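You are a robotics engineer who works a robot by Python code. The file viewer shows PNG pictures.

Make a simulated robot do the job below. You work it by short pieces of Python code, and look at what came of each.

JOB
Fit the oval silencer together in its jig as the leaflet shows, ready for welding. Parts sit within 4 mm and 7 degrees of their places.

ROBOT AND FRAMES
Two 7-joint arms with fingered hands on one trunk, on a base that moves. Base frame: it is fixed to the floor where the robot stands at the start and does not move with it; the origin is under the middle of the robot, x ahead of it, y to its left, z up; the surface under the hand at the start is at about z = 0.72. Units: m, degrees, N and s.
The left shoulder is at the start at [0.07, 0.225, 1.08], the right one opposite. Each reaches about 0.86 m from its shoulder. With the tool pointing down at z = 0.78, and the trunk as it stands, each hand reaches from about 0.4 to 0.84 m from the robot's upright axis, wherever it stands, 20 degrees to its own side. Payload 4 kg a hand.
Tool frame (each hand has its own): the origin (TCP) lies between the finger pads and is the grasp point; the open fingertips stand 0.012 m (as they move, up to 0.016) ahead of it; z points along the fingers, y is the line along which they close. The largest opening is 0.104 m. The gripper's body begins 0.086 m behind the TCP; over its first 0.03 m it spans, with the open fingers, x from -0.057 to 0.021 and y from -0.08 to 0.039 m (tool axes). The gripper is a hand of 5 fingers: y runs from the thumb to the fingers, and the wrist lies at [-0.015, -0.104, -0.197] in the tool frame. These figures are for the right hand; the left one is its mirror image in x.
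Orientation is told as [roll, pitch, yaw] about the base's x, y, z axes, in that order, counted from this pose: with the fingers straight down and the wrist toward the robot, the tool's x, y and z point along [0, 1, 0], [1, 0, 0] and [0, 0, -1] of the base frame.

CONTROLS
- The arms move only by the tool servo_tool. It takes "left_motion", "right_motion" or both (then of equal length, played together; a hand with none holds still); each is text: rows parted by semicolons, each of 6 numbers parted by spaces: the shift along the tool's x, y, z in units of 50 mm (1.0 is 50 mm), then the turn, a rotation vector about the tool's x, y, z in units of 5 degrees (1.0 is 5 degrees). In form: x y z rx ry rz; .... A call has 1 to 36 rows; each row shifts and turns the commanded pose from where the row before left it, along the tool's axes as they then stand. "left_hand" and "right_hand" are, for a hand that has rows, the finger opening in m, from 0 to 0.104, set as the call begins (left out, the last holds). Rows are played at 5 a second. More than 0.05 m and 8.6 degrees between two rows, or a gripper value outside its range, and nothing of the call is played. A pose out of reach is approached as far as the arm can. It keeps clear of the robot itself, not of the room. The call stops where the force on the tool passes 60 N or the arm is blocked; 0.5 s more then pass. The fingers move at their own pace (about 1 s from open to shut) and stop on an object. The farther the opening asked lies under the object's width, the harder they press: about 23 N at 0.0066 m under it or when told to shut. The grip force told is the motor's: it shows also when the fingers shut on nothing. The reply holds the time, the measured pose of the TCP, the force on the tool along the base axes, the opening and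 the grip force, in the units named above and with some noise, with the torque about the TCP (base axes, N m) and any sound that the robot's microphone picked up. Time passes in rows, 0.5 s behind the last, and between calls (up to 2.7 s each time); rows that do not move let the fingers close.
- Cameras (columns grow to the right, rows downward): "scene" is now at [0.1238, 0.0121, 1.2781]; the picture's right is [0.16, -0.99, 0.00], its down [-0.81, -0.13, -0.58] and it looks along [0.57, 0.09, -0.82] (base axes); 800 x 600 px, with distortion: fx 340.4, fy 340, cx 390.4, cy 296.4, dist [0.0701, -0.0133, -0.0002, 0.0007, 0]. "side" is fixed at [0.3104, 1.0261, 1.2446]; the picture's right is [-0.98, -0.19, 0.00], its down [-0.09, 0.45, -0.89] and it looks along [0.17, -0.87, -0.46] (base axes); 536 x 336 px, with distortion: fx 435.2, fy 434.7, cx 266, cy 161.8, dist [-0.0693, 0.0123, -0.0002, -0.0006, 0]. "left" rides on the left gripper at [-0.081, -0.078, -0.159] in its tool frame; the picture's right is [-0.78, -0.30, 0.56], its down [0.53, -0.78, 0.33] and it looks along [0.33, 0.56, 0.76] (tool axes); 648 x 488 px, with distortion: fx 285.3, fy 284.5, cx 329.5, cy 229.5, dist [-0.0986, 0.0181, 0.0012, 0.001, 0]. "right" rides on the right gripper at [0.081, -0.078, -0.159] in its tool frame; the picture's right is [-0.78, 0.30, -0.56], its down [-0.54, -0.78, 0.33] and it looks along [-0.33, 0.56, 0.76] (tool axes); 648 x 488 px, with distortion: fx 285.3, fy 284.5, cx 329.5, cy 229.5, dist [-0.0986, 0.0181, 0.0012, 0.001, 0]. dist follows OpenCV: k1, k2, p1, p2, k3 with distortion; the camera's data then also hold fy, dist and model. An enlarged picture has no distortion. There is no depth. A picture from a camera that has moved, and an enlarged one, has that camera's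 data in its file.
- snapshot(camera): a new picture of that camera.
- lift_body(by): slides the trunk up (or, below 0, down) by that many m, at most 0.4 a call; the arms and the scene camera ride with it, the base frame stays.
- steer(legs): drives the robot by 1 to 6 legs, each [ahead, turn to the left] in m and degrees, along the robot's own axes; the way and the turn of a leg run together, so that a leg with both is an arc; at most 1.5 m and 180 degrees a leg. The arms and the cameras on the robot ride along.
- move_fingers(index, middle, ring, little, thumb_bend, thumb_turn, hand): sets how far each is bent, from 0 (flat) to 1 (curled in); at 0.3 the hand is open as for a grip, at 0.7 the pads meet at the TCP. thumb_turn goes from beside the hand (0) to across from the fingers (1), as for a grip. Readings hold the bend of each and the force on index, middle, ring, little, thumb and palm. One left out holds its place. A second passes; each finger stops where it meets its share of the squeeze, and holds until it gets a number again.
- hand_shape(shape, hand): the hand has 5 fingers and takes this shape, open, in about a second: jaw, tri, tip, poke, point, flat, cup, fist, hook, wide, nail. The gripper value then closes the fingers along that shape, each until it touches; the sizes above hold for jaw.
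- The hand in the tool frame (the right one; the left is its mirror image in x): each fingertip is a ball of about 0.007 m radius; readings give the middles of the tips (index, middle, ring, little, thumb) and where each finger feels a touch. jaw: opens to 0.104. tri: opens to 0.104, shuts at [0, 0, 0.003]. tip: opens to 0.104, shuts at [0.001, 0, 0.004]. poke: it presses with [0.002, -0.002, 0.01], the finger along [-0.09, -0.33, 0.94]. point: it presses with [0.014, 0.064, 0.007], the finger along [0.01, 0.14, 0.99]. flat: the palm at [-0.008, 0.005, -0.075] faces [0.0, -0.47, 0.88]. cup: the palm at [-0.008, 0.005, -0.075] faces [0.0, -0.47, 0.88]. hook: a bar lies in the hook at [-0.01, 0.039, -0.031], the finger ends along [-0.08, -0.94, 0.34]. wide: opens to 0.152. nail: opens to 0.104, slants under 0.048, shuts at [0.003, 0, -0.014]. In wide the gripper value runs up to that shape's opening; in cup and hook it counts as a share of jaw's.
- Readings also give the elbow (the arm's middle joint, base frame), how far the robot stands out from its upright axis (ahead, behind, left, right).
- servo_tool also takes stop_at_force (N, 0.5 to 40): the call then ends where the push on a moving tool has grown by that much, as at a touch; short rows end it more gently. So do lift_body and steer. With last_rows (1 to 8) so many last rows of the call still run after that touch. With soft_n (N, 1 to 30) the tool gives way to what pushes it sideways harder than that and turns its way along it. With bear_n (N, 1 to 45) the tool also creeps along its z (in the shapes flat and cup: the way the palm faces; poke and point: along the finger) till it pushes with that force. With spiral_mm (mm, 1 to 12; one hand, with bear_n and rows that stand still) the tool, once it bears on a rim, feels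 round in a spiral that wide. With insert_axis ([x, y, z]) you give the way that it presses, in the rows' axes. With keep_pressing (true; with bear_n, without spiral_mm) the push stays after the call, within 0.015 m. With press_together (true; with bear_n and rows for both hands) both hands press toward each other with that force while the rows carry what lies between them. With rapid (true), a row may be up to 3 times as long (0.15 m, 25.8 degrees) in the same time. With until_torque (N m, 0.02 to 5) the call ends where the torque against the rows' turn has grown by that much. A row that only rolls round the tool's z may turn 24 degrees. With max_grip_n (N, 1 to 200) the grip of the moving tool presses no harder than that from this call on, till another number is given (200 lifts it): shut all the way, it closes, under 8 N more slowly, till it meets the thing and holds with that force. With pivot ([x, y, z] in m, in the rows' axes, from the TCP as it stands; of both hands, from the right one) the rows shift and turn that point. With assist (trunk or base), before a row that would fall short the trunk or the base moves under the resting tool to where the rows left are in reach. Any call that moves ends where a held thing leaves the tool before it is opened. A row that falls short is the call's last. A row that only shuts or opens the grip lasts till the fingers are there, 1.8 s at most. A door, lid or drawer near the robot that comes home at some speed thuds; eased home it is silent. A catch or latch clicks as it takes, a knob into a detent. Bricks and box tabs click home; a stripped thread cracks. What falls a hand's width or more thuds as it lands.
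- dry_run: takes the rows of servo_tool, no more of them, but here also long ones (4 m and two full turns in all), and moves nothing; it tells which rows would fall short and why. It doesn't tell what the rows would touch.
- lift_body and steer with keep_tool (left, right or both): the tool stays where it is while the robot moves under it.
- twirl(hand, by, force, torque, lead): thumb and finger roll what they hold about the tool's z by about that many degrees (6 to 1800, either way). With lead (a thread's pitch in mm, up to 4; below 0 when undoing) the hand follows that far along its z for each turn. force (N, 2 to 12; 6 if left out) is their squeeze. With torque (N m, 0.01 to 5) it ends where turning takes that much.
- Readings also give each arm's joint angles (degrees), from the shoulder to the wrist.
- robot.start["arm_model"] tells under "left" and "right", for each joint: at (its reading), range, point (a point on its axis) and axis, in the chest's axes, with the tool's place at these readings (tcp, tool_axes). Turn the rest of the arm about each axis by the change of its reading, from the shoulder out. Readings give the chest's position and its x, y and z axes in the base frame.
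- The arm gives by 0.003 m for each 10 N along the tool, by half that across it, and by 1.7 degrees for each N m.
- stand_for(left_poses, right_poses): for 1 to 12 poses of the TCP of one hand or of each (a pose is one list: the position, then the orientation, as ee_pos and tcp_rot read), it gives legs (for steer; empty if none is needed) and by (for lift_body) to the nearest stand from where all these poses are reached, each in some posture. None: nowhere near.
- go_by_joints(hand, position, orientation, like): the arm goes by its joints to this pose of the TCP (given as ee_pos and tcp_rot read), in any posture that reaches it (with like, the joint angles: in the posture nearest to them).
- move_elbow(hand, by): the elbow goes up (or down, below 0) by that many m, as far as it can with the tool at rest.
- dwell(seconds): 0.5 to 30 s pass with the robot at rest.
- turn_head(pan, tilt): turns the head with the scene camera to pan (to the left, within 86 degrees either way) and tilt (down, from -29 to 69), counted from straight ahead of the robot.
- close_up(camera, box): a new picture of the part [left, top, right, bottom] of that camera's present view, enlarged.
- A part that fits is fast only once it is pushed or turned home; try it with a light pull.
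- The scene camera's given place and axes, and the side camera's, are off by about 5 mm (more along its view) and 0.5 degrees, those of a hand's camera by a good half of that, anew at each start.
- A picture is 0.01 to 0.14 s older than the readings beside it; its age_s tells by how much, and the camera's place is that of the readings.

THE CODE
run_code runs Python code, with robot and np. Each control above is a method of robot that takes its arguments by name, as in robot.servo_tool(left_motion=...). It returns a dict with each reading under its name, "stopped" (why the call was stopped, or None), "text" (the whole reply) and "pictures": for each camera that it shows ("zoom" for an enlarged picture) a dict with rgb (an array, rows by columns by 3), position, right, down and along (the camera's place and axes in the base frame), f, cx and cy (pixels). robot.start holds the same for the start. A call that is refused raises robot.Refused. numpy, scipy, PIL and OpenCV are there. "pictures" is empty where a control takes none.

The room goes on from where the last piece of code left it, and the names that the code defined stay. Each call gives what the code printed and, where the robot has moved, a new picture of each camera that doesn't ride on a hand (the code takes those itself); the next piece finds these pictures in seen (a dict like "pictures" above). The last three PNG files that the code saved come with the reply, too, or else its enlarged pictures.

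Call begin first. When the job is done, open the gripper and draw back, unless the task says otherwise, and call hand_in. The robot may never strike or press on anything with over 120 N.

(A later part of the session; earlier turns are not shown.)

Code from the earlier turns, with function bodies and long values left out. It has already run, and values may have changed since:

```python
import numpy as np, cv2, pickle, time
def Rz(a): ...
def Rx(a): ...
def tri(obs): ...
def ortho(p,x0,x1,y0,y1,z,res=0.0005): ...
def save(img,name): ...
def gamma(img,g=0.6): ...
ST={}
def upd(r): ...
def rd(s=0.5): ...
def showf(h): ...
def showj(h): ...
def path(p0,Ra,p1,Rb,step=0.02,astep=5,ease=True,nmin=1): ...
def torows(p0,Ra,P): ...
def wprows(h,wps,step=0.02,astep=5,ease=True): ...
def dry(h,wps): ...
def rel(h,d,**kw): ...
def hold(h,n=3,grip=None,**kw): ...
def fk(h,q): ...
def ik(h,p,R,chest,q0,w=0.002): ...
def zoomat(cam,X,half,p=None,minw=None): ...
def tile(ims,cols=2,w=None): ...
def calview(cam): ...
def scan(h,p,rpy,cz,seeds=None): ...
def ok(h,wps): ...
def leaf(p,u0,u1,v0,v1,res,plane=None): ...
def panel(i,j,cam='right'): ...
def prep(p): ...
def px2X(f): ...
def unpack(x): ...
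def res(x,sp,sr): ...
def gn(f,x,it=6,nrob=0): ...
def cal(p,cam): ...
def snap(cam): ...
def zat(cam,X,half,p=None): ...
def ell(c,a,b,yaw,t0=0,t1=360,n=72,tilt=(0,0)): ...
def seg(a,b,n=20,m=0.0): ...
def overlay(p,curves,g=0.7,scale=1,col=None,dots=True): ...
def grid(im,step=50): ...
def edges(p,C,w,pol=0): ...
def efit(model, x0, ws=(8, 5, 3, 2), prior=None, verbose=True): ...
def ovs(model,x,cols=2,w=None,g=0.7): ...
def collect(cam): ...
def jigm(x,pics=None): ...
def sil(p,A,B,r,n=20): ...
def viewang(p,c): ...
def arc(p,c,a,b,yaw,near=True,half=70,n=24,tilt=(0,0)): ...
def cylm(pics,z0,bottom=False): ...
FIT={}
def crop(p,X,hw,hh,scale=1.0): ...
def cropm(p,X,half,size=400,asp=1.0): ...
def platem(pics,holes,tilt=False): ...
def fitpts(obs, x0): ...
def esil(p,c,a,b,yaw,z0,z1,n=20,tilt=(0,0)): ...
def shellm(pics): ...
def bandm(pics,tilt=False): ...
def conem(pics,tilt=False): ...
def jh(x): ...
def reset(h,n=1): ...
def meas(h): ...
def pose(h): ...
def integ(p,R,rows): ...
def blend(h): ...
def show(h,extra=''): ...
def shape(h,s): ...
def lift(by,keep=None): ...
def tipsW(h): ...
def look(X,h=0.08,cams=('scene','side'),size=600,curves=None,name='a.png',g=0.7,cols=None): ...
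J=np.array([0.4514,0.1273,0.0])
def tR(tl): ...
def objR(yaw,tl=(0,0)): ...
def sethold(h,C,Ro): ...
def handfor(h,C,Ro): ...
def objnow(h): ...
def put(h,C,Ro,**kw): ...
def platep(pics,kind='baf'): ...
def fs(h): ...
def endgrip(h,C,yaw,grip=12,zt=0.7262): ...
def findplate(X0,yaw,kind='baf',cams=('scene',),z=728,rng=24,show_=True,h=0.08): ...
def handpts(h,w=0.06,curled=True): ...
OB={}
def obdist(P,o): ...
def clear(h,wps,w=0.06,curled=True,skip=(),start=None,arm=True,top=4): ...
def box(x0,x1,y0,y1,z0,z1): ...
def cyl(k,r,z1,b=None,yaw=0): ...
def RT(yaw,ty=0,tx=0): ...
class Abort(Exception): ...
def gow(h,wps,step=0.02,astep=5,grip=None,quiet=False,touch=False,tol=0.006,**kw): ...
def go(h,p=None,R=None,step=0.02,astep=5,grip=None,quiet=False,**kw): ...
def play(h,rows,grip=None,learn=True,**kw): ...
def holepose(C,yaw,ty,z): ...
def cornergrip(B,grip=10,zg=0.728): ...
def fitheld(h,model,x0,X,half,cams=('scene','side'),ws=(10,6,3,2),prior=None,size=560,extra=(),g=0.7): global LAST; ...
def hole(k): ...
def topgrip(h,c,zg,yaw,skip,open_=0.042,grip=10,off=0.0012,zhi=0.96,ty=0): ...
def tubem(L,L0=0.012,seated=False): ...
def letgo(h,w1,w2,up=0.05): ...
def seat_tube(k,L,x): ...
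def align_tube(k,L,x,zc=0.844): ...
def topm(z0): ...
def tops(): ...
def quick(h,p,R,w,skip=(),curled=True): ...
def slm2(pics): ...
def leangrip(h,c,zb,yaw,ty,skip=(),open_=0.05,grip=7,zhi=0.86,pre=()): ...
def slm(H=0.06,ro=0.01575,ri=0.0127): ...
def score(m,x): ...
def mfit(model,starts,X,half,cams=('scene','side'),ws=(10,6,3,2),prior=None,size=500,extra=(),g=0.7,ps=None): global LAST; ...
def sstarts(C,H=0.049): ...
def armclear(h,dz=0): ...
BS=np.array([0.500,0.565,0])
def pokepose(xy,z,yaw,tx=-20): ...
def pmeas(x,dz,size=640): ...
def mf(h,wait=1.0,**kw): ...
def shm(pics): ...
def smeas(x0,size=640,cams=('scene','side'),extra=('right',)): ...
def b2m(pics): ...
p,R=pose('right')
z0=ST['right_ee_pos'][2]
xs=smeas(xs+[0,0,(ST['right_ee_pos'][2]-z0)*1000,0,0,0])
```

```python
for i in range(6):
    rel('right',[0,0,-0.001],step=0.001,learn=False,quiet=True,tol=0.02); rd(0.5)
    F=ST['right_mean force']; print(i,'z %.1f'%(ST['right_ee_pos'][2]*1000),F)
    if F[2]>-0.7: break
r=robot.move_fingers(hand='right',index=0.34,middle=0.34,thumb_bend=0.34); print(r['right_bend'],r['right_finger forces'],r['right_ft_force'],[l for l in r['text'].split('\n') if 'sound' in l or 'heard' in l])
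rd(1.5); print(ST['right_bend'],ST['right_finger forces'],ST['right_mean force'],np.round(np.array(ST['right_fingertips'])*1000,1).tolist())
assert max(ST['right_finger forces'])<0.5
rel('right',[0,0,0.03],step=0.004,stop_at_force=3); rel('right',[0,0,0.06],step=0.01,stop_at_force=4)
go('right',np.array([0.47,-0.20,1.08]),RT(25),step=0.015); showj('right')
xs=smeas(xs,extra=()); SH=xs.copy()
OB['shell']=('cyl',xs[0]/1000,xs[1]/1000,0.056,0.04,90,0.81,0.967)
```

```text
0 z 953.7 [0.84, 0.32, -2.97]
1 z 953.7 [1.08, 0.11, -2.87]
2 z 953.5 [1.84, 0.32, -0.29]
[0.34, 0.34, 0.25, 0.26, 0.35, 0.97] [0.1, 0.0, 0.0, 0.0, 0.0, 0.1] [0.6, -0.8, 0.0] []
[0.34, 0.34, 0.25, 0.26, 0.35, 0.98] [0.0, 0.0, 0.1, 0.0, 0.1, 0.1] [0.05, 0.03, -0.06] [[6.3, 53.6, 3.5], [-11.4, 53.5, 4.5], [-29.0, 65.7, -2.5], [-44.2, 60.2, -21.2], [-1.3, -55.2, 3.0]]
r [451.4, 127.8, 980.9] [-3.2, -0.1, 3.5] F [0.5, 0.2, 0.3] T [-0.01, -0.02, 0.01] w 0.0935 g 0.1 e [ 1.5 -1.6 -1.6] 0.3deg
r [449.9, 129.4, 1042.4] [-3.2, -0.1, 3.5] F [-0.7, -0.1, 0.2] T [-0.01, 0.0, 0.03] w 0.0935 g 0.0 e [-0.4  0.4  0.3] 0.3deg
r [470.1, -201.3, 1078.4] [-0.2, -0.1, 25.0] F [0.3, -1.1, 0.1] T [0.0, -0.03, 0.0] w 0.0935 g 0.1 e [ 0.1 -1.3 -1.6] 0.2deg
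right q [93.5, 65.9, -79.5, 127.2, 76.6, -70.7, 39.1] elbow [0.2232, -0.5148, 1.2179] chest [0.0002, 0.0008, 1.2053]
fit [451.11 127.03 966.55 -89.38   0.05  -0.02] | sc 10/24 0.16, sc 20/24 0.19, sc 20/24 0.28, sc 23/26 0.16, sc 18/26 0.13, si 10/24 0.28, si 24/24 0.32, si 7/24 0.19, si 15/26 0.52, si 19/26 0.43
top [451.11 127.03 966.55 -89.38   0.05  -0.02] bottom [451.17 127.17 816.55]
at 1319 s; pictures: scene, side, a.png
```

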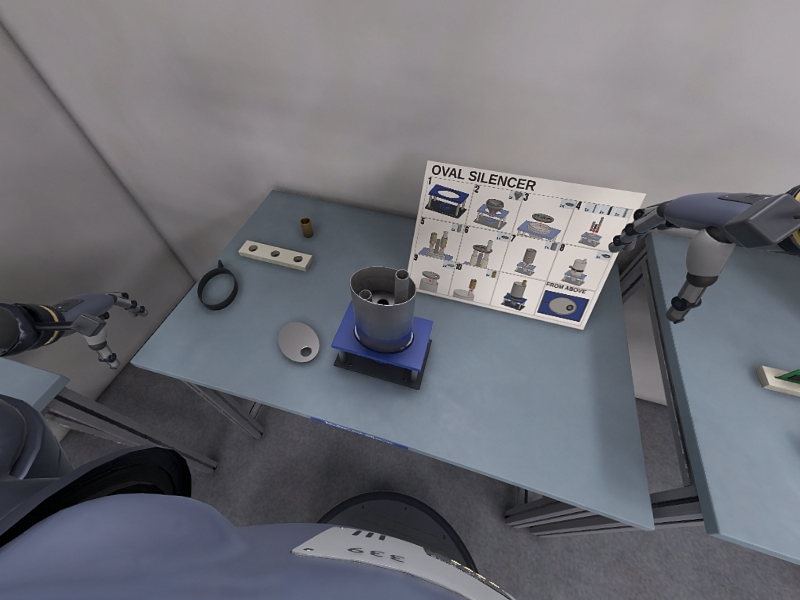

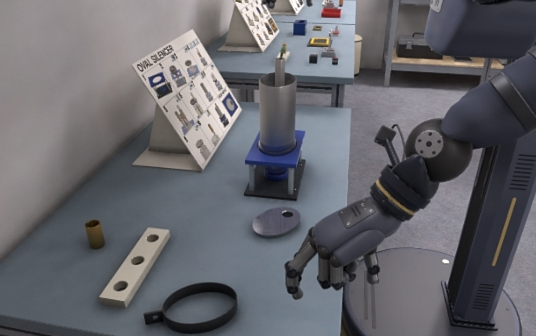

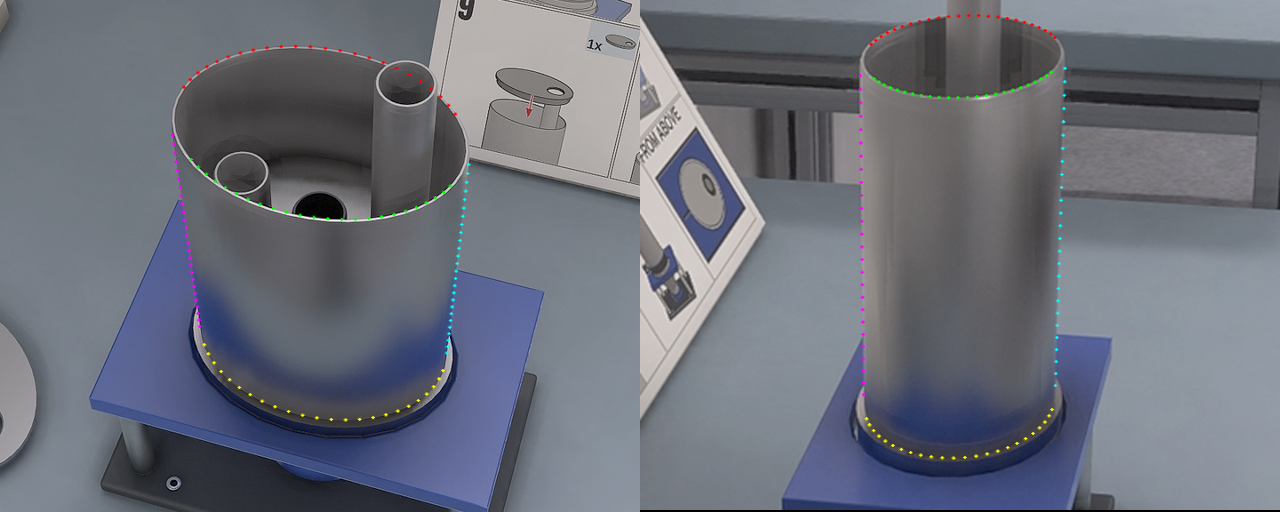

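```python
for k in ('tB','tM','sM','sL','b2'): OB.pop(k,None)
xb=mfit(lambda ps:bandm(ps),[FIT['band']],BS+[0,0,0.735],0.09,prior=[50,50,1,50,.01,.01,.01,.01],size=700); print(xb)
td=xb[3]-180; ut=np.array([np.cos(np.radians(td)),np.sin(np.radians(td)),0])
def tabpose(C,td,zb,lean=-16,r=0.0742):
    R=RT(td-90,lean); u=np.array([np.cos(np.radians(td)),np.sin(np.radians(td)),0])
    return np.r_[C[:2],zb]+r*u-R[:,2]*0.0037,R
pt,Rt=tabpose(xb[:2]/1000,td,0.7325)
W=[(np.array([0.45,0.58,0.88]),RT(-20,-8)),(pt+[0,0,0.10],Rt),(pt,Rt)]
print(ok('left',W),clear('left',W,w=0.03,skip=('band','tab','table')))
W2=W+[(pt+[0,0,0.1],Rt),tabpose(np.array([0.47,0.35]),70,1.03),tabpose(J,90.6,1.03),tabpose(J,90.6,0.829)]
print(ok('left',W2),clear('left',W2,w=0.004,skip=('band','tab','table'),top=5))
```

```text
fit [499.84 565.39 742.5  207.96  57.82  41.84   0.67  22.  ] | sc 23/24 0.11, sc 22/24 0.08, sc 23/24 0.12, sc 24/24 0.05, si 19/24 0.15, si 19/24 0.23, si 22/24 0.48, si 22/24 0.34
[499.8415 565.3942 742.4984 207.9554  57.8213  41.8411   0.6693  22.0007]
DRY: left hand would fall short: row 4, 5 (row 4: the arm is stretched; short by 0.062 m and 21.0 degrees; no clear posture reaches the last pose from here; it does with the base 0.2 m ahead and 0.0 to the left and the trunk moved by -0.3; with assist the robot looks for a place from which the rows are in reach)
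clear: rack 4mm(hand@27/28), benchL 145mm(hand@0/28), brass 164mm(hand@27/28), cap 233mm(hand@6/28)
False 0.0040326539805525165
DRY: left hand would fall short: row 4, 5, 6, 7 (row 4: the arm is stretched; short by 0.062 m and 21.0 degrees; another posture of the arm reaches the last pose; with assist the robot looks for a place from which the rows are in reach)
clear: rack 4mm(hand@27/83), shell 10mm(hand@74/83), cone 16mm(hand@82/83), jig 24mm(hand@82/83), tL 77mm(cam@82/83)
False 0.0040326539805525165
at 1319 s; pictures: scene, side, a.png
```

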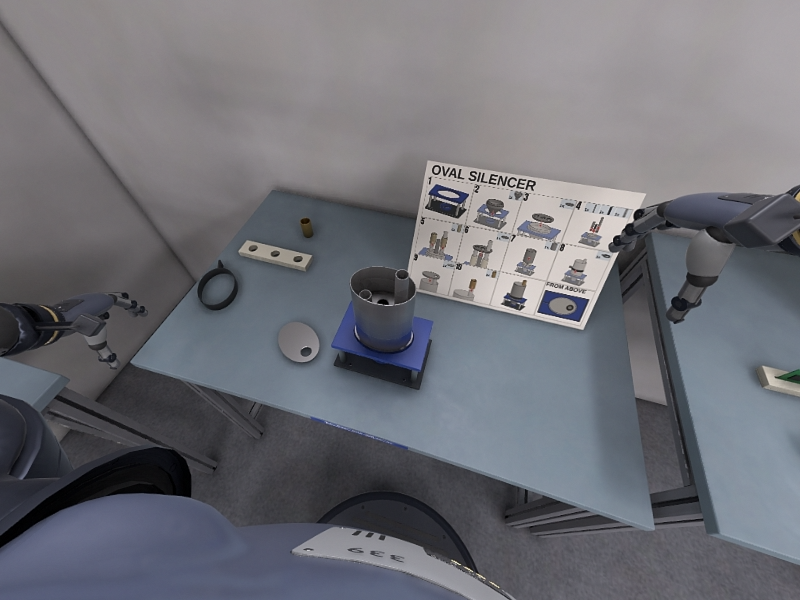

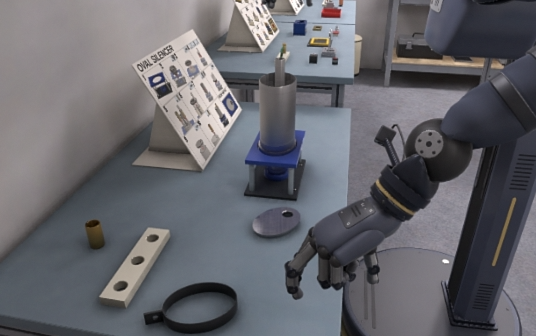

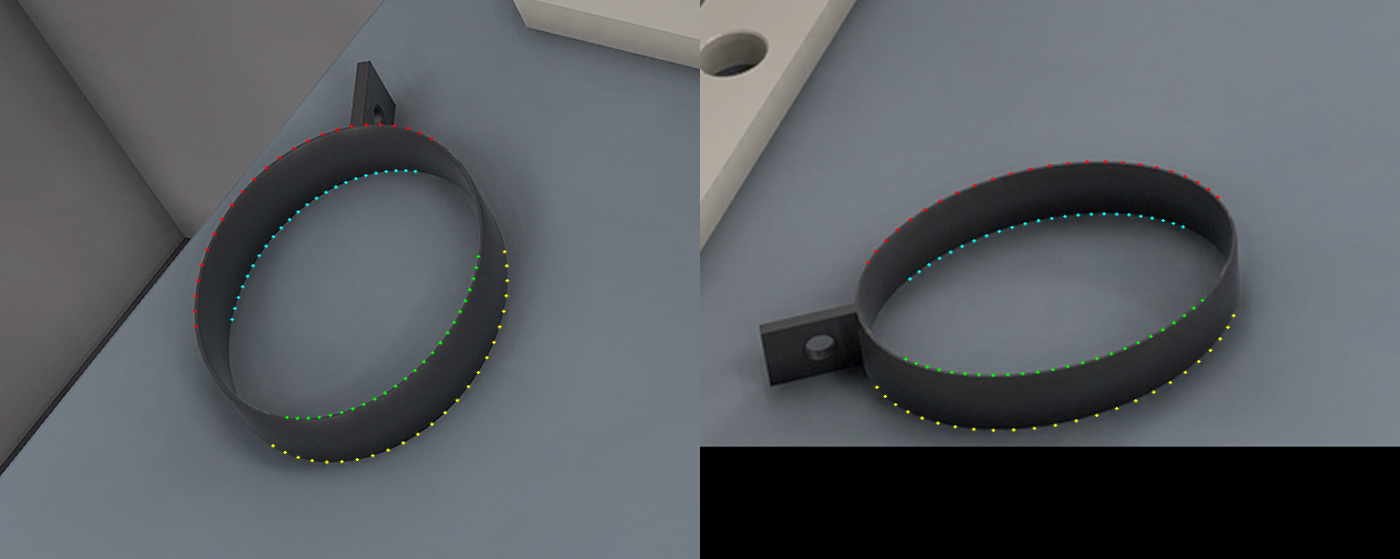

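```python
bc2=np.r_[xb[:2]/1000,0]
for y0,dys in ((td-90,(62,)),(td+90,(32,47,62))):
  for dy in dys:
    for tgt in ([0.47,0.45],[0.42,0.47]):
      tg=np.r_[tgt,0]
      W=[(np.array([0.42,0.52,0.88]),RT((20+y0)/2)),(bc2+[0,0,0.82],RT(y0)),(bc2+[0,0,0.736],None),(bc2+[0,0,0.77],None),(tg+[0,0,0.77],RT(y0+dy)),(tg+[0,0,0.736],None)]
      print(round(y0),dy,tgt,dry('left',W).split('\n')[0][:260])
```

```text
-62 62 [0.47, 0.45] left hand would fall short: row 5 (row 5: the arm is stretched; short by 0.019 m and 0.0 degrees; another posture of the arm reaches the last pose; with assist the robot looks for a place from which the rows are in reach)
-62 62 [0.42, 0.47] left hand would fall short: row 5 (row 5: the arm is stretched; short by 0.019 m and 0.0 degrees; another posture of the arm reaches the last pose; with assist the robot looks for a place from which the rows are in reach)
118 32 [0.47, 0.45] every row is in reach
118 32 [0.42, 0.47] every row is in reach
118 47 [0.47, 0.45] every row is in reach
118 47 [0.42, 0.47] left hand would fall short: row 8 (row 8: joint 7 at its end (1 is at the shoulder); short by 0.017 m and 6.0 degrees; another posture of the arm reaches the last pose; with assist the robot looks for a place from which the rows are in reach)
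118 62 [0.47, 0.45] left hand would fall short: row 9, 10 (row 9: joint 6, 7 at its end (1 is at the shoulder); short by 0.014 m and 8.0 degrees; another posture of the arm reaches the last pose; with assist the robot looks for a place from which the rows are in reach)
118 62 [0.42, 0.47] left hand would fall short: row 9, 10 (row 9: joint 7 at its end (1 is at the shoulder); short by 0.032 m and 16.0 degrees; another posture of the arm reaches the last pose; with assist the robot looks for a place from which the rows are in reach)
at 1319 s; pictures: scene, side
```

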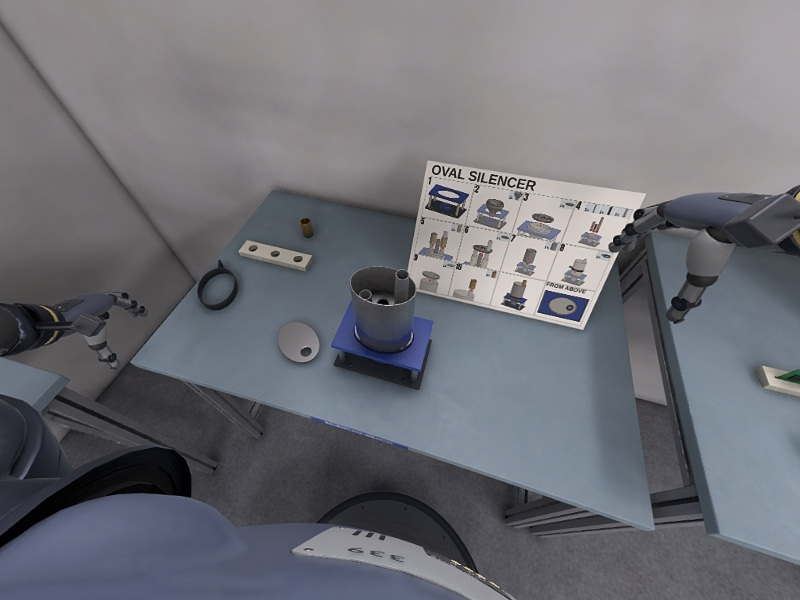

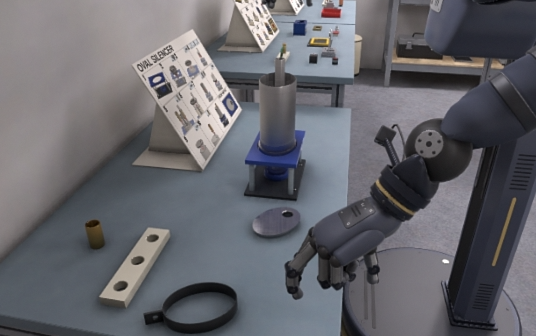

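```python
go('left',np.array([0.40,0.52,0.95]),RT(-10),step=0.02)
lift(-0.08); showj('left'); showj('right'); print(ST['left_ee_pos'],ST['right_ee_pos'])
y0=td-90; Rg=RT(y0); pb=bc2+ut*0.004; tg=np.array([0.47,0.45,0])
W=[(pb+[0,0,0.83],Rg),(pb+[0,0,0.736],None),(pb+[0,0,0.77],None),(tg+[0,0,0.77],RT(y0+68)),(tg+[0,0,0.736],None)]
print(ok('left',W),clear('left',W,w=0.1,skip=('band','tab','table')))
```

```text
l [399.0, 520.3, 948.8] [-0.1, 0.2, -9.9] F [-0.2, 0.1, 0.7] T [0.03, 0.01, 0.02] w 0.0901 g 0.0 e [-1.   0.3 -1.2] 0.2deg
left q [38.0, 108.9, -63.6, 108.8, 108.1, -26.7, -15.8] elbow [0.021, 0.544, 1.2058] chest [-0.0003, -0.0001, 1.1302]
right q [94.1, 66.1, -80.7, 127.3, 76.3, -70.0, 39.4] elbow [0.2201, -0.5202, 1.1445] chest [-0.0003, -0.0001, 1.1302]
[0.3988, 0.5207, 0.8704] [0.4699, -0.2017, 1.0002]
clear: rack 56mm(hand@18/39), cap 69mm(hand@38/39), jig 136mm(cam@38/39), shell 148mm(cam@35/39)
True 0.056165802276170504
at 1323 s; pictures: scene, side
```

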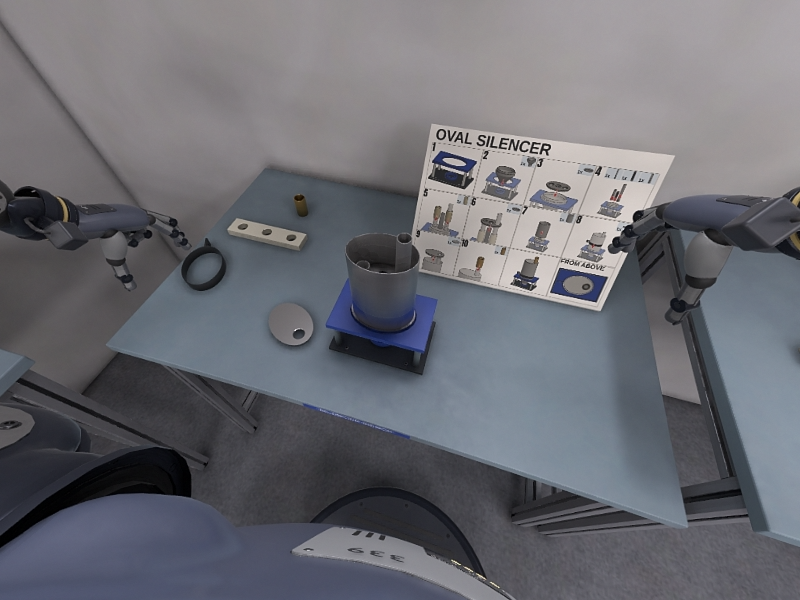

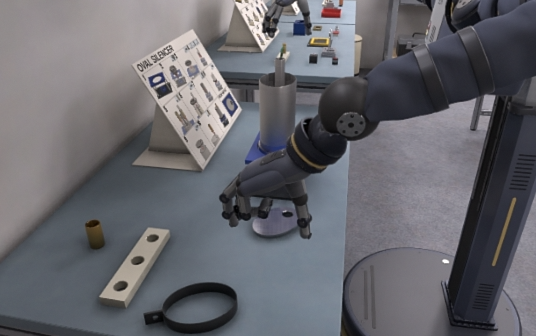

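```python
hold('left',4,grip=0.1,max_grip_n=3)
go('left',pb+[0,0,0.83],Rg,step=0.015); showj('left'); go('left',pb+[0,0,0.765],Rg,step=0.008,stop_at_force=4); armclear('left')
go('left',pb+[0,0,0.736],Rg,step=0.004,stop_at_force=3)
hold('left',4,grip=0.092); hold('left',8,grip=0.06,max_grip_n=12); rd(); fs('left')
rel('left',[0,0,0.006],step=0.002); rd(); fs('left'); assert ST['left_grip_width']>0.075
rel('left',[0,0,0.024],step=0.005)
go('left',tg+[0,0.004,0.766],RT(y0+68),step=0.01,astep=3); showj('left')
go('left',tg+[0,0.004,0.745],None,step=0.005,stop_at_force=3)
go('left',tg+[0,0.004,0.732],None,step=0.0015,stop_at_force=2.0,touch=True); rd(); fs('left')
letgo('left',0.09,0.1,0.05); rel('left',[0,0.06,0.08],step=0.015)
xb=mfit(lambda ps:bandm(ps),[np.r_[470,450,742.4,td+68,xb[4:8]]],tg+[0,0,0.735],0.09,prior=[50,50,1,50,.01,.01,.01,.01],size=700); print(xb)
```

```text
l [503.2, 565.9, 828.9] [-0.1, -0.2, -62.1] F [0.2, -0.4, 1.5] T [-0.01, -0.01, -0.01] w 0.0975 g 0.0 e [-0.2 -1.4 -1.1] 0.2deg
left q [58.3, 68.1, -58.7, 47.0, 118.2, -82.2, -90.7] elbow [0.1953, 0.5245, 1.0646] chest [0.0002, 0.0, 1.1302]
l [503.8, 566.6, 764.9] [0.1, -0.1, -62.2] F [0.2, -0.9, -0.5] T [-0.02, 0.01, -0.01] w 0.0975 g 0.0 e [ 0.4 -0.7 -0.1] 0.2deg
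arm [('band', 180), ('tab', 193)]
l [503.0, 568.0, 734.9] [0.0, -0.1, -62.2] F [0.2, -1.0, -0.2] T [0.0, -0.01, -0.02] w 0.0975 g 0.0 e [-0.4  0.7 -1.1] 0.2deg
   z734.9 F [0.23, -0.27, -0.06] w 0.087 ff [5.1, 3.5, 7.9] tips [[-8.9, 50.7, 4.9], [9.4, 48.4, 3.5], [-0.1, -45.3, 3.7]] touch [[-8.1, 44.1, -5.4], [7.7, 45.0, 4.0], [-0.9, -39.9, 4.4]]
l [502.5, 567.7, 739.8] [0.0, -0.1, -62.2] F [-0.4, 0.1, -1.3] T [-0.01, 0.0, 0.02] w 0.0852 g 11.7 e [-0.8  0.2 -1.9] 0.1deg
   z740.3 F [-0.15, 0.04, -1.29] w 0.0844 ff [4.2, 5.0, 9.1] tips [[-8.3, 49.3, 3.8], [9.4, 48.4, 3.5], [-1.2, -44.4, 4.6]] touch [[-8.3, 44.6, -4.0], [8.5, 44.0, 3.7], [-0.8, -40.3, 2.8]]
l [502.6, 569.2, 764.2] [0.0, -0.1, -62.2] F [-0.2, 0.1, -1.0] T [0.0, -0.01, -0.01] w 0.0841 g 11.9 e [-0.5  1.7 -1.1] 0.1deg
l [469.3, 452.9, 764.1] [-0.2, -0.1, 5.9] F [0.2, -0.1, -1.3] T [-0.03, 0.0, -0.01] w 0.0836 g 11.7 e [-0.7 -1.1 -1.9] 0.2deg
left q [39.0, 85.7, -67.4, 107.5, 46.1, -35.2, 51.1] elbow [0.1011, 0.5535, 1.0999] chest [-0.0004, 0.0006, 1.1286]
l [470.3, 454.2, 743.2] [-0.1, 0.0, 5.8] F [-0.2, 0.1, -1.0] T [0.0, -0.03, -0.02] w 0.0836 g 12.3 e [ 0.3  0.2 -1.8] 0.2deg
STOPPED stopped in row 11 (left hand): the force on the tool changed by as much as was asked; the 
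l [470.2, 453.5, 733.4] [0.1, -0.1, 6.0] F [0.7, -0.7, 0.8] T [0.06, -0.04, 0.0] w 0.0833 g 11.9 e [ 0.2 -0.5  1.4] 0.2deg
   z733.4 F [-0.43, 0.23, 0.12] w 0.0833 ff [3.9, 5.1, 9.2] tips [[-7.6, 49.2, 5.5], [7.8, 49.0, 3.8], [-1.0, -44.4, 3.7]] touch [[-7.9, 43.7, -4.3], [8.5, 44.7, 3.9], [-0.9, -39.9, 4.5]]
l [471.5, 453.1, 783.6] [0.0, 0.0, 6.0] F [0.3, 0.4, -0.3] T [0.03, 0.03, 0.02] w 0.0963 g 0.0 e [ 1.5 -0.9  0.2] 0.1deg
l [470.9, 513.3, 864.4] [0.0, 0.0, 6.1] F [0.6, 0.4, 0.3] T [-0.03, -0.01, 0.03] w 0.0963 g 0.1 e [ 0.5 -0.5  1. ] 0.2deg
fit [472.23 450.   742.49  96.41  57.82  41.84   0.67  22.  ] | sc 19/24 0.09, sc 21/24 0.11, sc 17/24 0.20, sc 21/24 0.12, si 16/24 0.13, si 13/24 0.16, si 17/24 0.55, si 21/24 0.42
[472.2312 449.9952 742.4858  96.4088  57.8214  41.8415   0.6694  22.0007]
at 1359 s; pictures: scene, side, a.png
```

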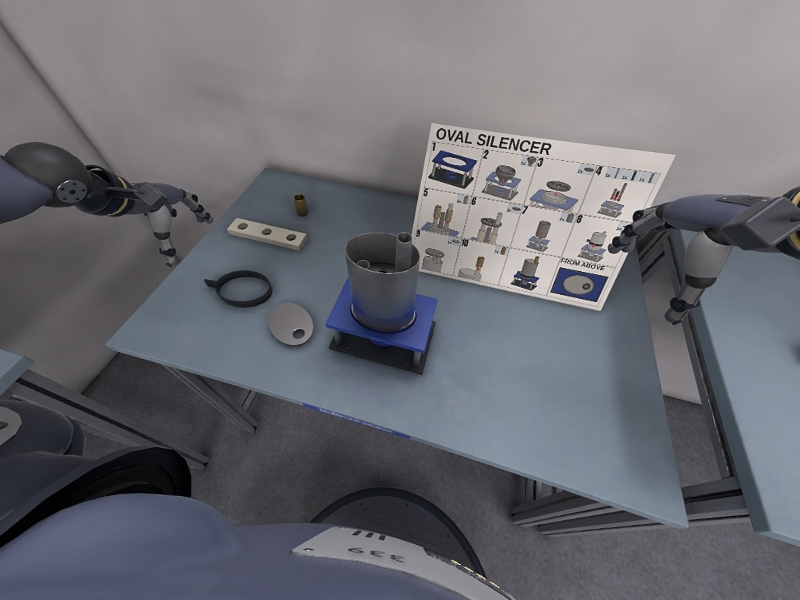

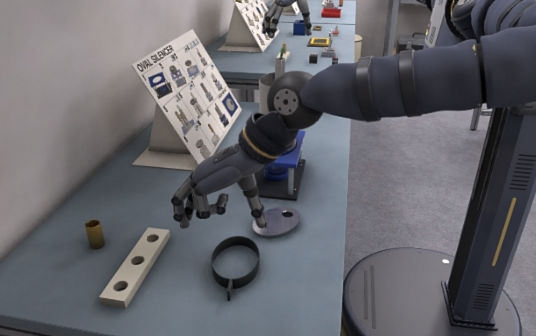

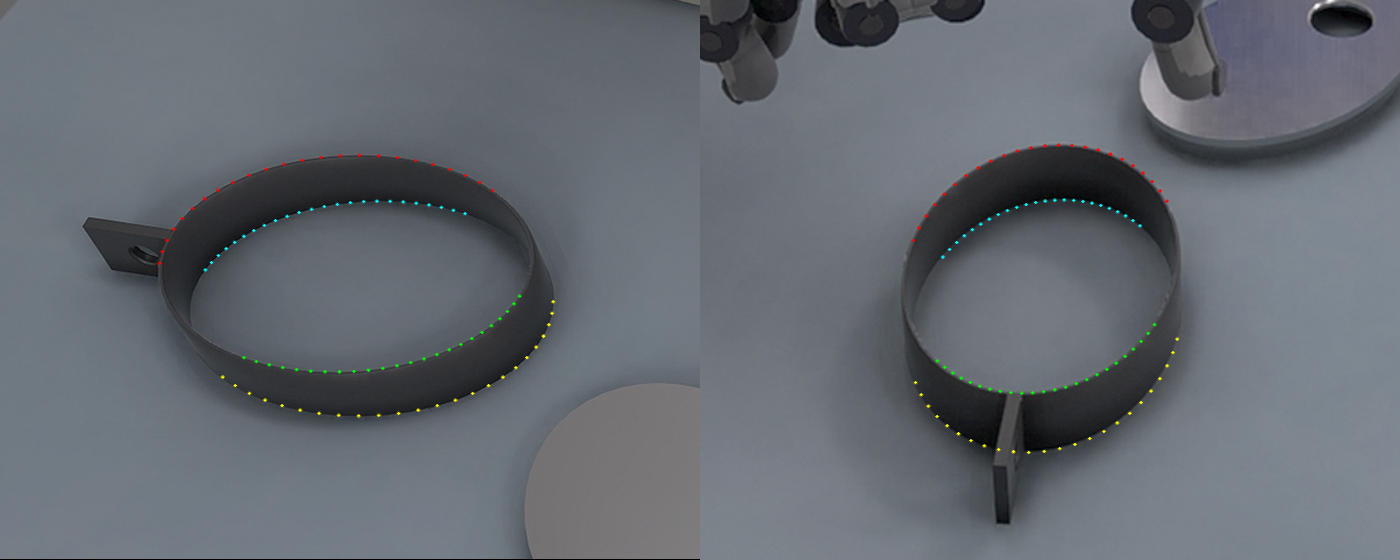

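```python
lift(0.075); FIT['band']=xb; td=xb[3]
OB['band']=('cyl',xb[0]/1000,xb[1]/1000,0.059,0.043,td,0.72,0.743); OB.pop('tab')
pt,Rt=tabpose(xb[:2]/1000,td,0.7325)
W=[(pt+[0,0,0.10],Rt),(pt,Rt)]
W2=W+[(pt+[0,0,0.1],Rt),tabpose(np.array([0.46,0.33]),92,1.03),tabpose(J,90.6,1.03),tabpose(J,90.6,0.829)]
print(ok('left',W2),clear('left',W2,w=0.02,skip=('table',),top=5))
hold('left',4,grip=0.03,max_grip_n=3)
go('left',pt+[0,0,0.10],Rt,step=0.015); go('left',pt+[0,0,0.03],Rt,step=0.008,stop_at_force=4); showj('left')
go('left',pt,Rt,step=0.003,stop_at_force=2.5)
ut=np.array([np.cos(np.radians(td)),np.sin(np.radians(td)),0]); vt=np.array([ut[1],-ut[0],0])
tw=tipsW('left')[[0,1,4]]-np.r_[xb[:2]/1000,0]; print(np.round(np.c_[tw@ut,tw@vt,tw[:,2]]*1000,1))
ps=look(pt,0.05,cams=('scene','side','left'))
```

```text
clear: band 12mm(hand@14/66), shell 13mm(hand@57/66), cone 18mm(hand@65/66), jig 24mm(hand@65/66), tL 77mm(cam@65/66)
True 0.011644288283047895
l [465.9, 523.9, 838.1] [-15.6, -0.4, 6.2] F [0.0, 0.1, 0.1] T [-0.01, 0.01, -0.01] w 0.0315 g 0.1 e [ 2.1 -0.8  2. ] 0.6deg
l [463.9, 524.0, 766.9] [-15.9, 0.0, 6.7] F [0.2, -0.5, 0.0] T [0.0, 0.01, 0.02] w 0.0315 g 0.0 e [ 0.1 -0.7  0.8] 0.3deg
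left q [31.1, 80.9, -69.6, 79.2, 128.9, -16.1, -26.4] elbow [0.1076, 0.5464, 1.1497] chest [-0.0003, 0.0003, 1.2035]
l [464.7, 525.3, 736.0] [-15.9, 0.1, 6.5] F [-0.5, 0.3, -0.8] T [0.0, -0.01, 0.03] w 0.0315 g 0.2 e [ 0.9  0.6 -0.1] 0.2deg
[[ 65.7  22.7 735. ]
 [ 82.8  22.  729.6]
 [ 74.4 -23.2 732.9]]
at 1371 s; pictures: scene, side, a.png
```

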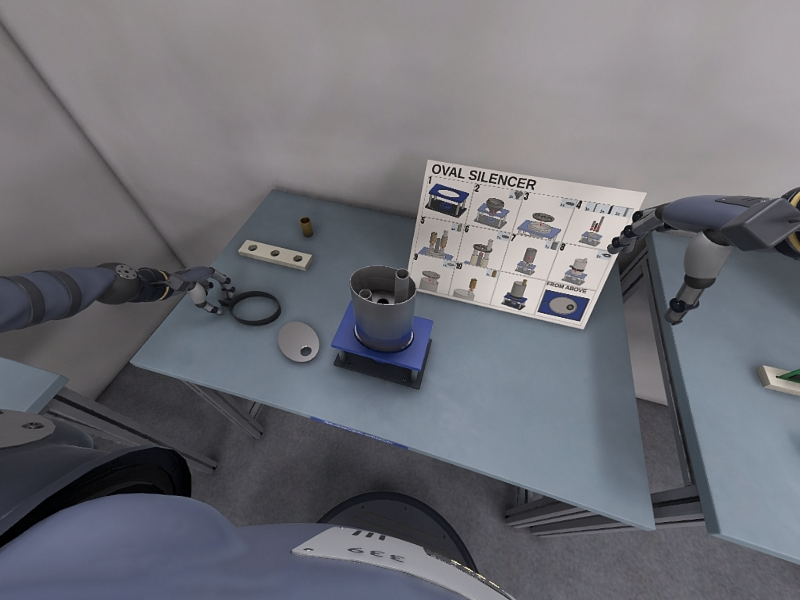

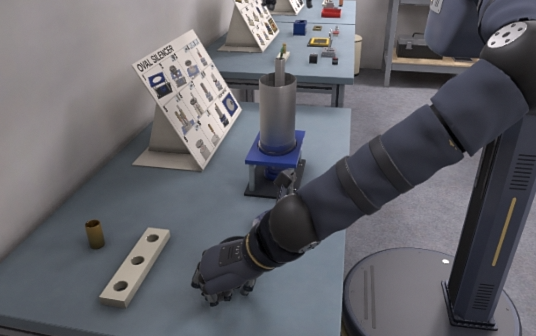

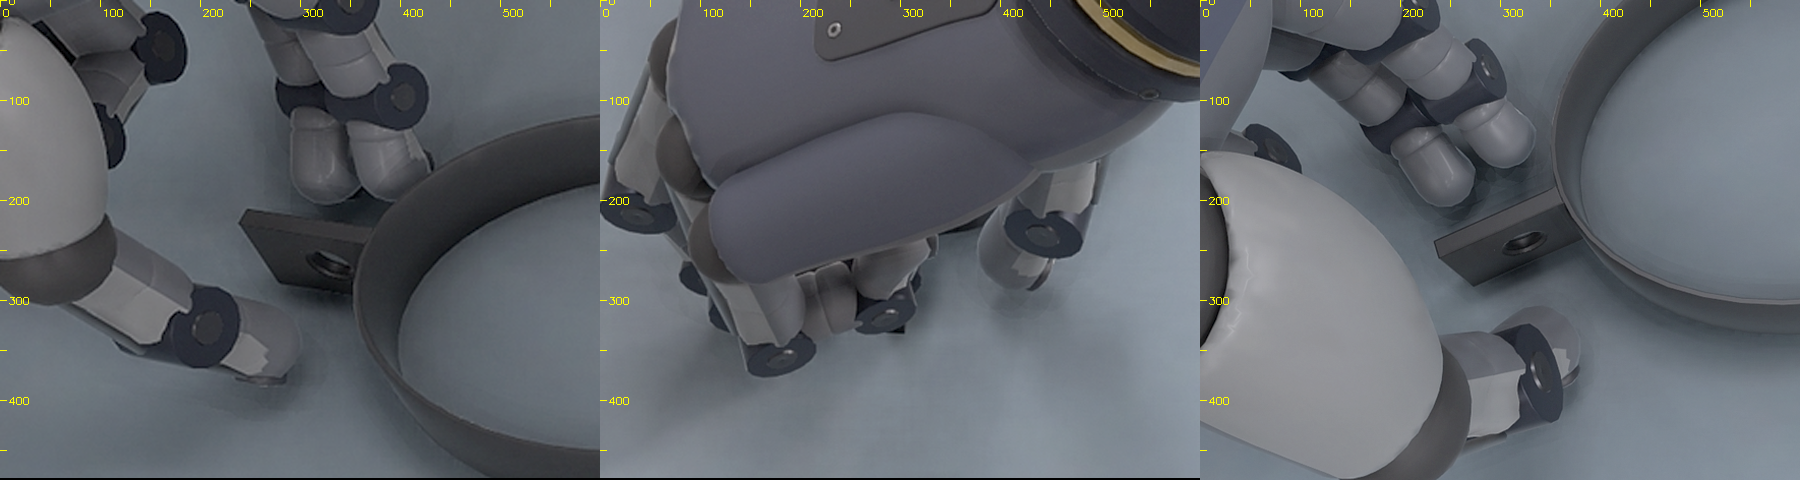

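```python
rel('left',-ut*0.0006,step=0.001,learn=False)
hold('left',4,grip=0.014,max_grip_n=200); hold('left',8,grip=0.0); rd(); fs('left')
rel('left',[0,0,0.008],step=0.002,learn=False); rd(); fs('left')
rel('left',[0,0,0.012],step=0.003,learn=False); rd(1); fs('left'); show('left')
def bmeas(x0,cams=('scene','left'),extra=('side',),size=640,d=2):
    x0=np.array(x0,float)
    x=mfit(lambda ps:bandm(ps,True),[x0+[0,0,c,0,0,0,0,0,t,0] for c,t in ((0,0),(-2*d,1.5*d),(-4*d,3*d),(2*d,-1.5*d))],x0[:3]/1000-[0,0,0.01],0.08,cams=cams,extra=extra,size=size,prior=[50,50,50,50,.01,.01,.01,.01,30,30])
    print(np.round(x,2)); return x
xh=bmeas(np.r_[xb[:2],758,xb[3:8],3,0])
```

```text
l [464.7, 525.3, 735.9] [-15.9, 0.1, 6.5] F [0.9, -1.1, -0.1] T [0.01, 0.01, 0.0] w 0.0315 g 0.0 e [ 0.6  1.  -0.1] 0.1deg
   z736.2 F [-0.26, -0.59, 0.03] w 0.0 ff [6.0, 8.9, 15.8] tips [[-7.6, 3.2, 4.4], [8.6, 7.2, 4.5], [0.8, -6.4, 2.5]] touch [[-6.9, -1.1, 3.0], [10.1, 2.6, 2.6], [1.8, -3.3, 0.6]]
l [463.8, 523.5, 744.5] [-15.8, 0.0, 6.5] F [-0.3, 0.1, -1.2] T [0.05, -0.02, -0.02] w 0.0 g 22.9 e [-0.3 -0.8  0.5] 0.2deg
   z744.8 F [-0.25, -0.09, 0.15] w 0.0 ff [9.2, 11.3, 23.0] tips [[-7.4, 3.3, 3.3], [7.6, 6.3, 2.9], [-1.2, -6.2, 1.8]] touch [[-6.8, -0.9, 3.1], [7.8, 1.0, 1.8], [0.1, -2.6, 0.9]]
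l [464.1, 524.7, 756.2] [-15.8, 0.1, 6.5] F [0.5, 0.1, -0.9] T [0.07, 0.0, 0.0] w 0.0 g 22.5 e [-0.   0.4  0.2] 0.2deg
   z755.9 F [0.0, -0.16, -1.26] w 0.0 ff [19.8, 12.5, 41.4] tips [[-11.2, 3.2, 4.2], [7.4, 5.8, 3.0], [-2.4, -5.5, 1.3]] touch [[-12.6, 0.7, 5.8], [9.4, 2.4, 2.0], [-1.9, -2.9, 2.6]]
l [464.1, 524.7, 755.9] [-15.8, 0.1, 6.5] F [-0.3, 0.4, -1.4] T [0.09, -0.03, -0.03] w 0.0 g 22.5 
fit [462.55 448.72 780.23  82.84  57.82  41.84   0.67  22.     5.18  13.82] | sc 1/24 0.90, sc 0/24 -1.00, sc 18/24 0.06, sc 10/24 0.76, le 0/24 -1.00, le 1/24 0.10, le 17/24 0.13, le 21/24 0.12
[462.55 448.72 780.23  82.84  57.82  41.84   0.67  22.     5.18  13.82]
at 1381 s; pictures: scene, side, a.png
```

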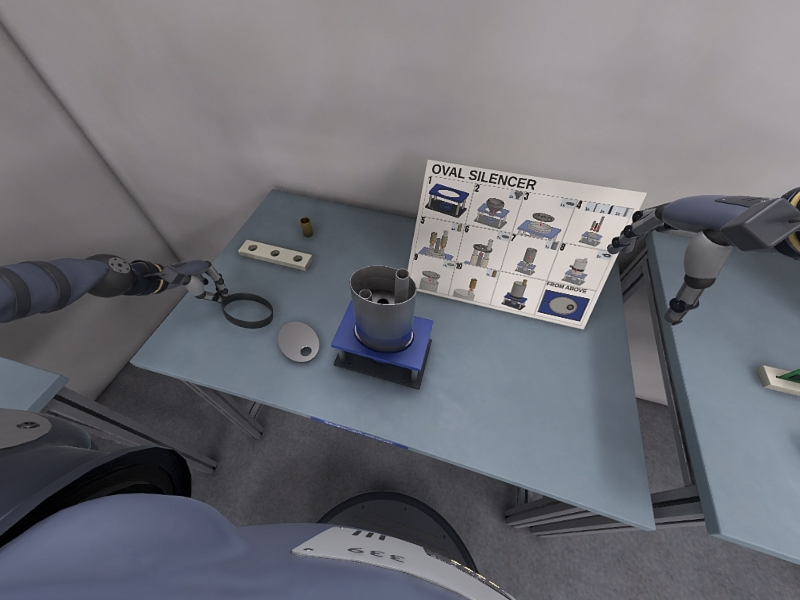

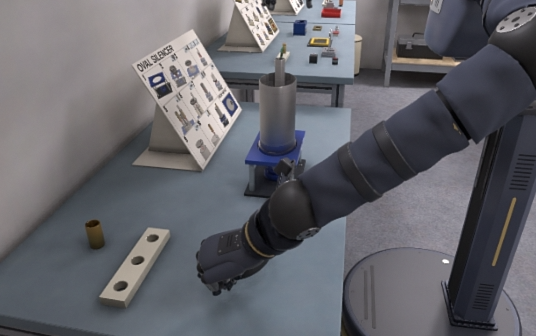

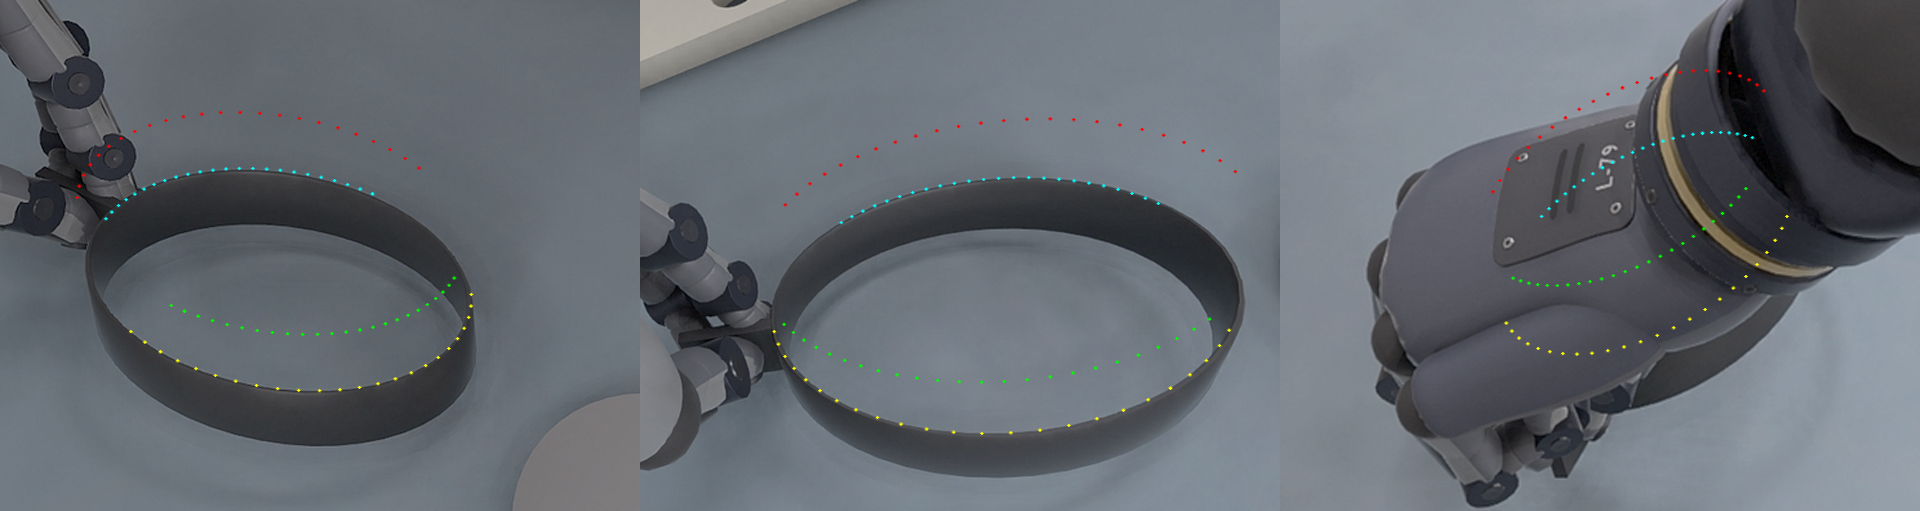

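```python
x0=xh.copy(); x0[:3]-=22*tR(xh[8:10])[:,2]
xh=bmeas(x0,d=0.5)
for i in range(3):
    rd(3); fs('left'); xh=bmeas(xh,d=0.3)
```

```text
fit [455.96 450.17 759.77  83.44  57.82  41.84   0.67  22.     5.48  14.43] | sc 19/24 0.21, sc 24/24 0.08, sc 21/24 0.24, sc 23/24 0.15, le 11/24 0.56, le 10/24 0.53, le 13/24 0.28, le 14/24 0.44
[455.96 450.17 759.77  83.44  57.82  41.84   0.67  22.     5.48  14.43]
   z756.0 F [0.02, 0.09, -1.02] w 0.0 ff [12.2, 12.0, 38.6] tips [[-7.7, 2.8, 4.0], [8.5, 5.8, 3.3], [-0.1, -5.5, 2.5]] touch [[-8.5, 1.2, 4.9], [9.0, 1.2, 1.9], [0.3, -2.8, 2.1]]
fit [460.53 452.23 753.88  87.74  57.82  41.84   0.67  22.     8.94  13.9 ] | sc 19/24 0.28, sc 21/24 0.06, sc 18/24 0.39, sc 23/24 0.21, le 10/24 0.57, le 11/24 0.60, le 16/24 0.30, le 17/24 0.21
[460.53 452.23 753.88  87.74  57.82  41.84   0.67  22.     8.94  13.9 ]
   z756.4 F [-0.02, -0.13, -0.82] w 0.0 ff [13.4, 13.5, 38.3] tips [[-9.9, 2.2, 4.0], [9.8, 6.3, 3.0], [0.9, -5.5, 2.0]] touch [[-10.4, 0.5, 6.8], [10.3, 2.4, 1.5], [1.1, -3.4, 1.7]]
fit [459.47 449.08 754.82  78.38  57.82  41.84   0.67  22.    10.87  24.97] | sc 1/24 0.56, sc 1/24 0.08, sc 1/24 0.04, sc 16/24 0.17, le 0/24 -1.00, le 0/24 -1.00, le 11/24 0.16, le 5/24 0.69
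[459.47 449.08 754.82  78.38  57.82  41.84   0.67  22.    10.87  24.97]
   z756.5 F [-0.15, -0.07, -0.37] w 0.0 ff [8.3, 13.2, 39.3] tips [[-8.0, 2.9, 4.2], [8.2, 6.0, 3.2], [0.2, -5.4, 1.9]] touch [[-8.4, -0.6, 3.9], [8.7, 2.2, 1.1], [0.1, -2.9, 1.8]]
fit [454.53 451.59 754.99  83.73  57.82  41.84   0.67  22.     9.78  13.1 ] | sc 17/24 0.22, sc 22/24 0.05, sc 20/24 0.29, sc 21/24 0.17, le 10/24 0.73, le 5/24 0.54, le 14/24 0.35, le 14/24 0.25
[454.53 451.59 754.99  83.73  57.82  41.84   0.67  22.     9.78  13.1 ]
at 1390 s; pictures: scene, side, a.png
```

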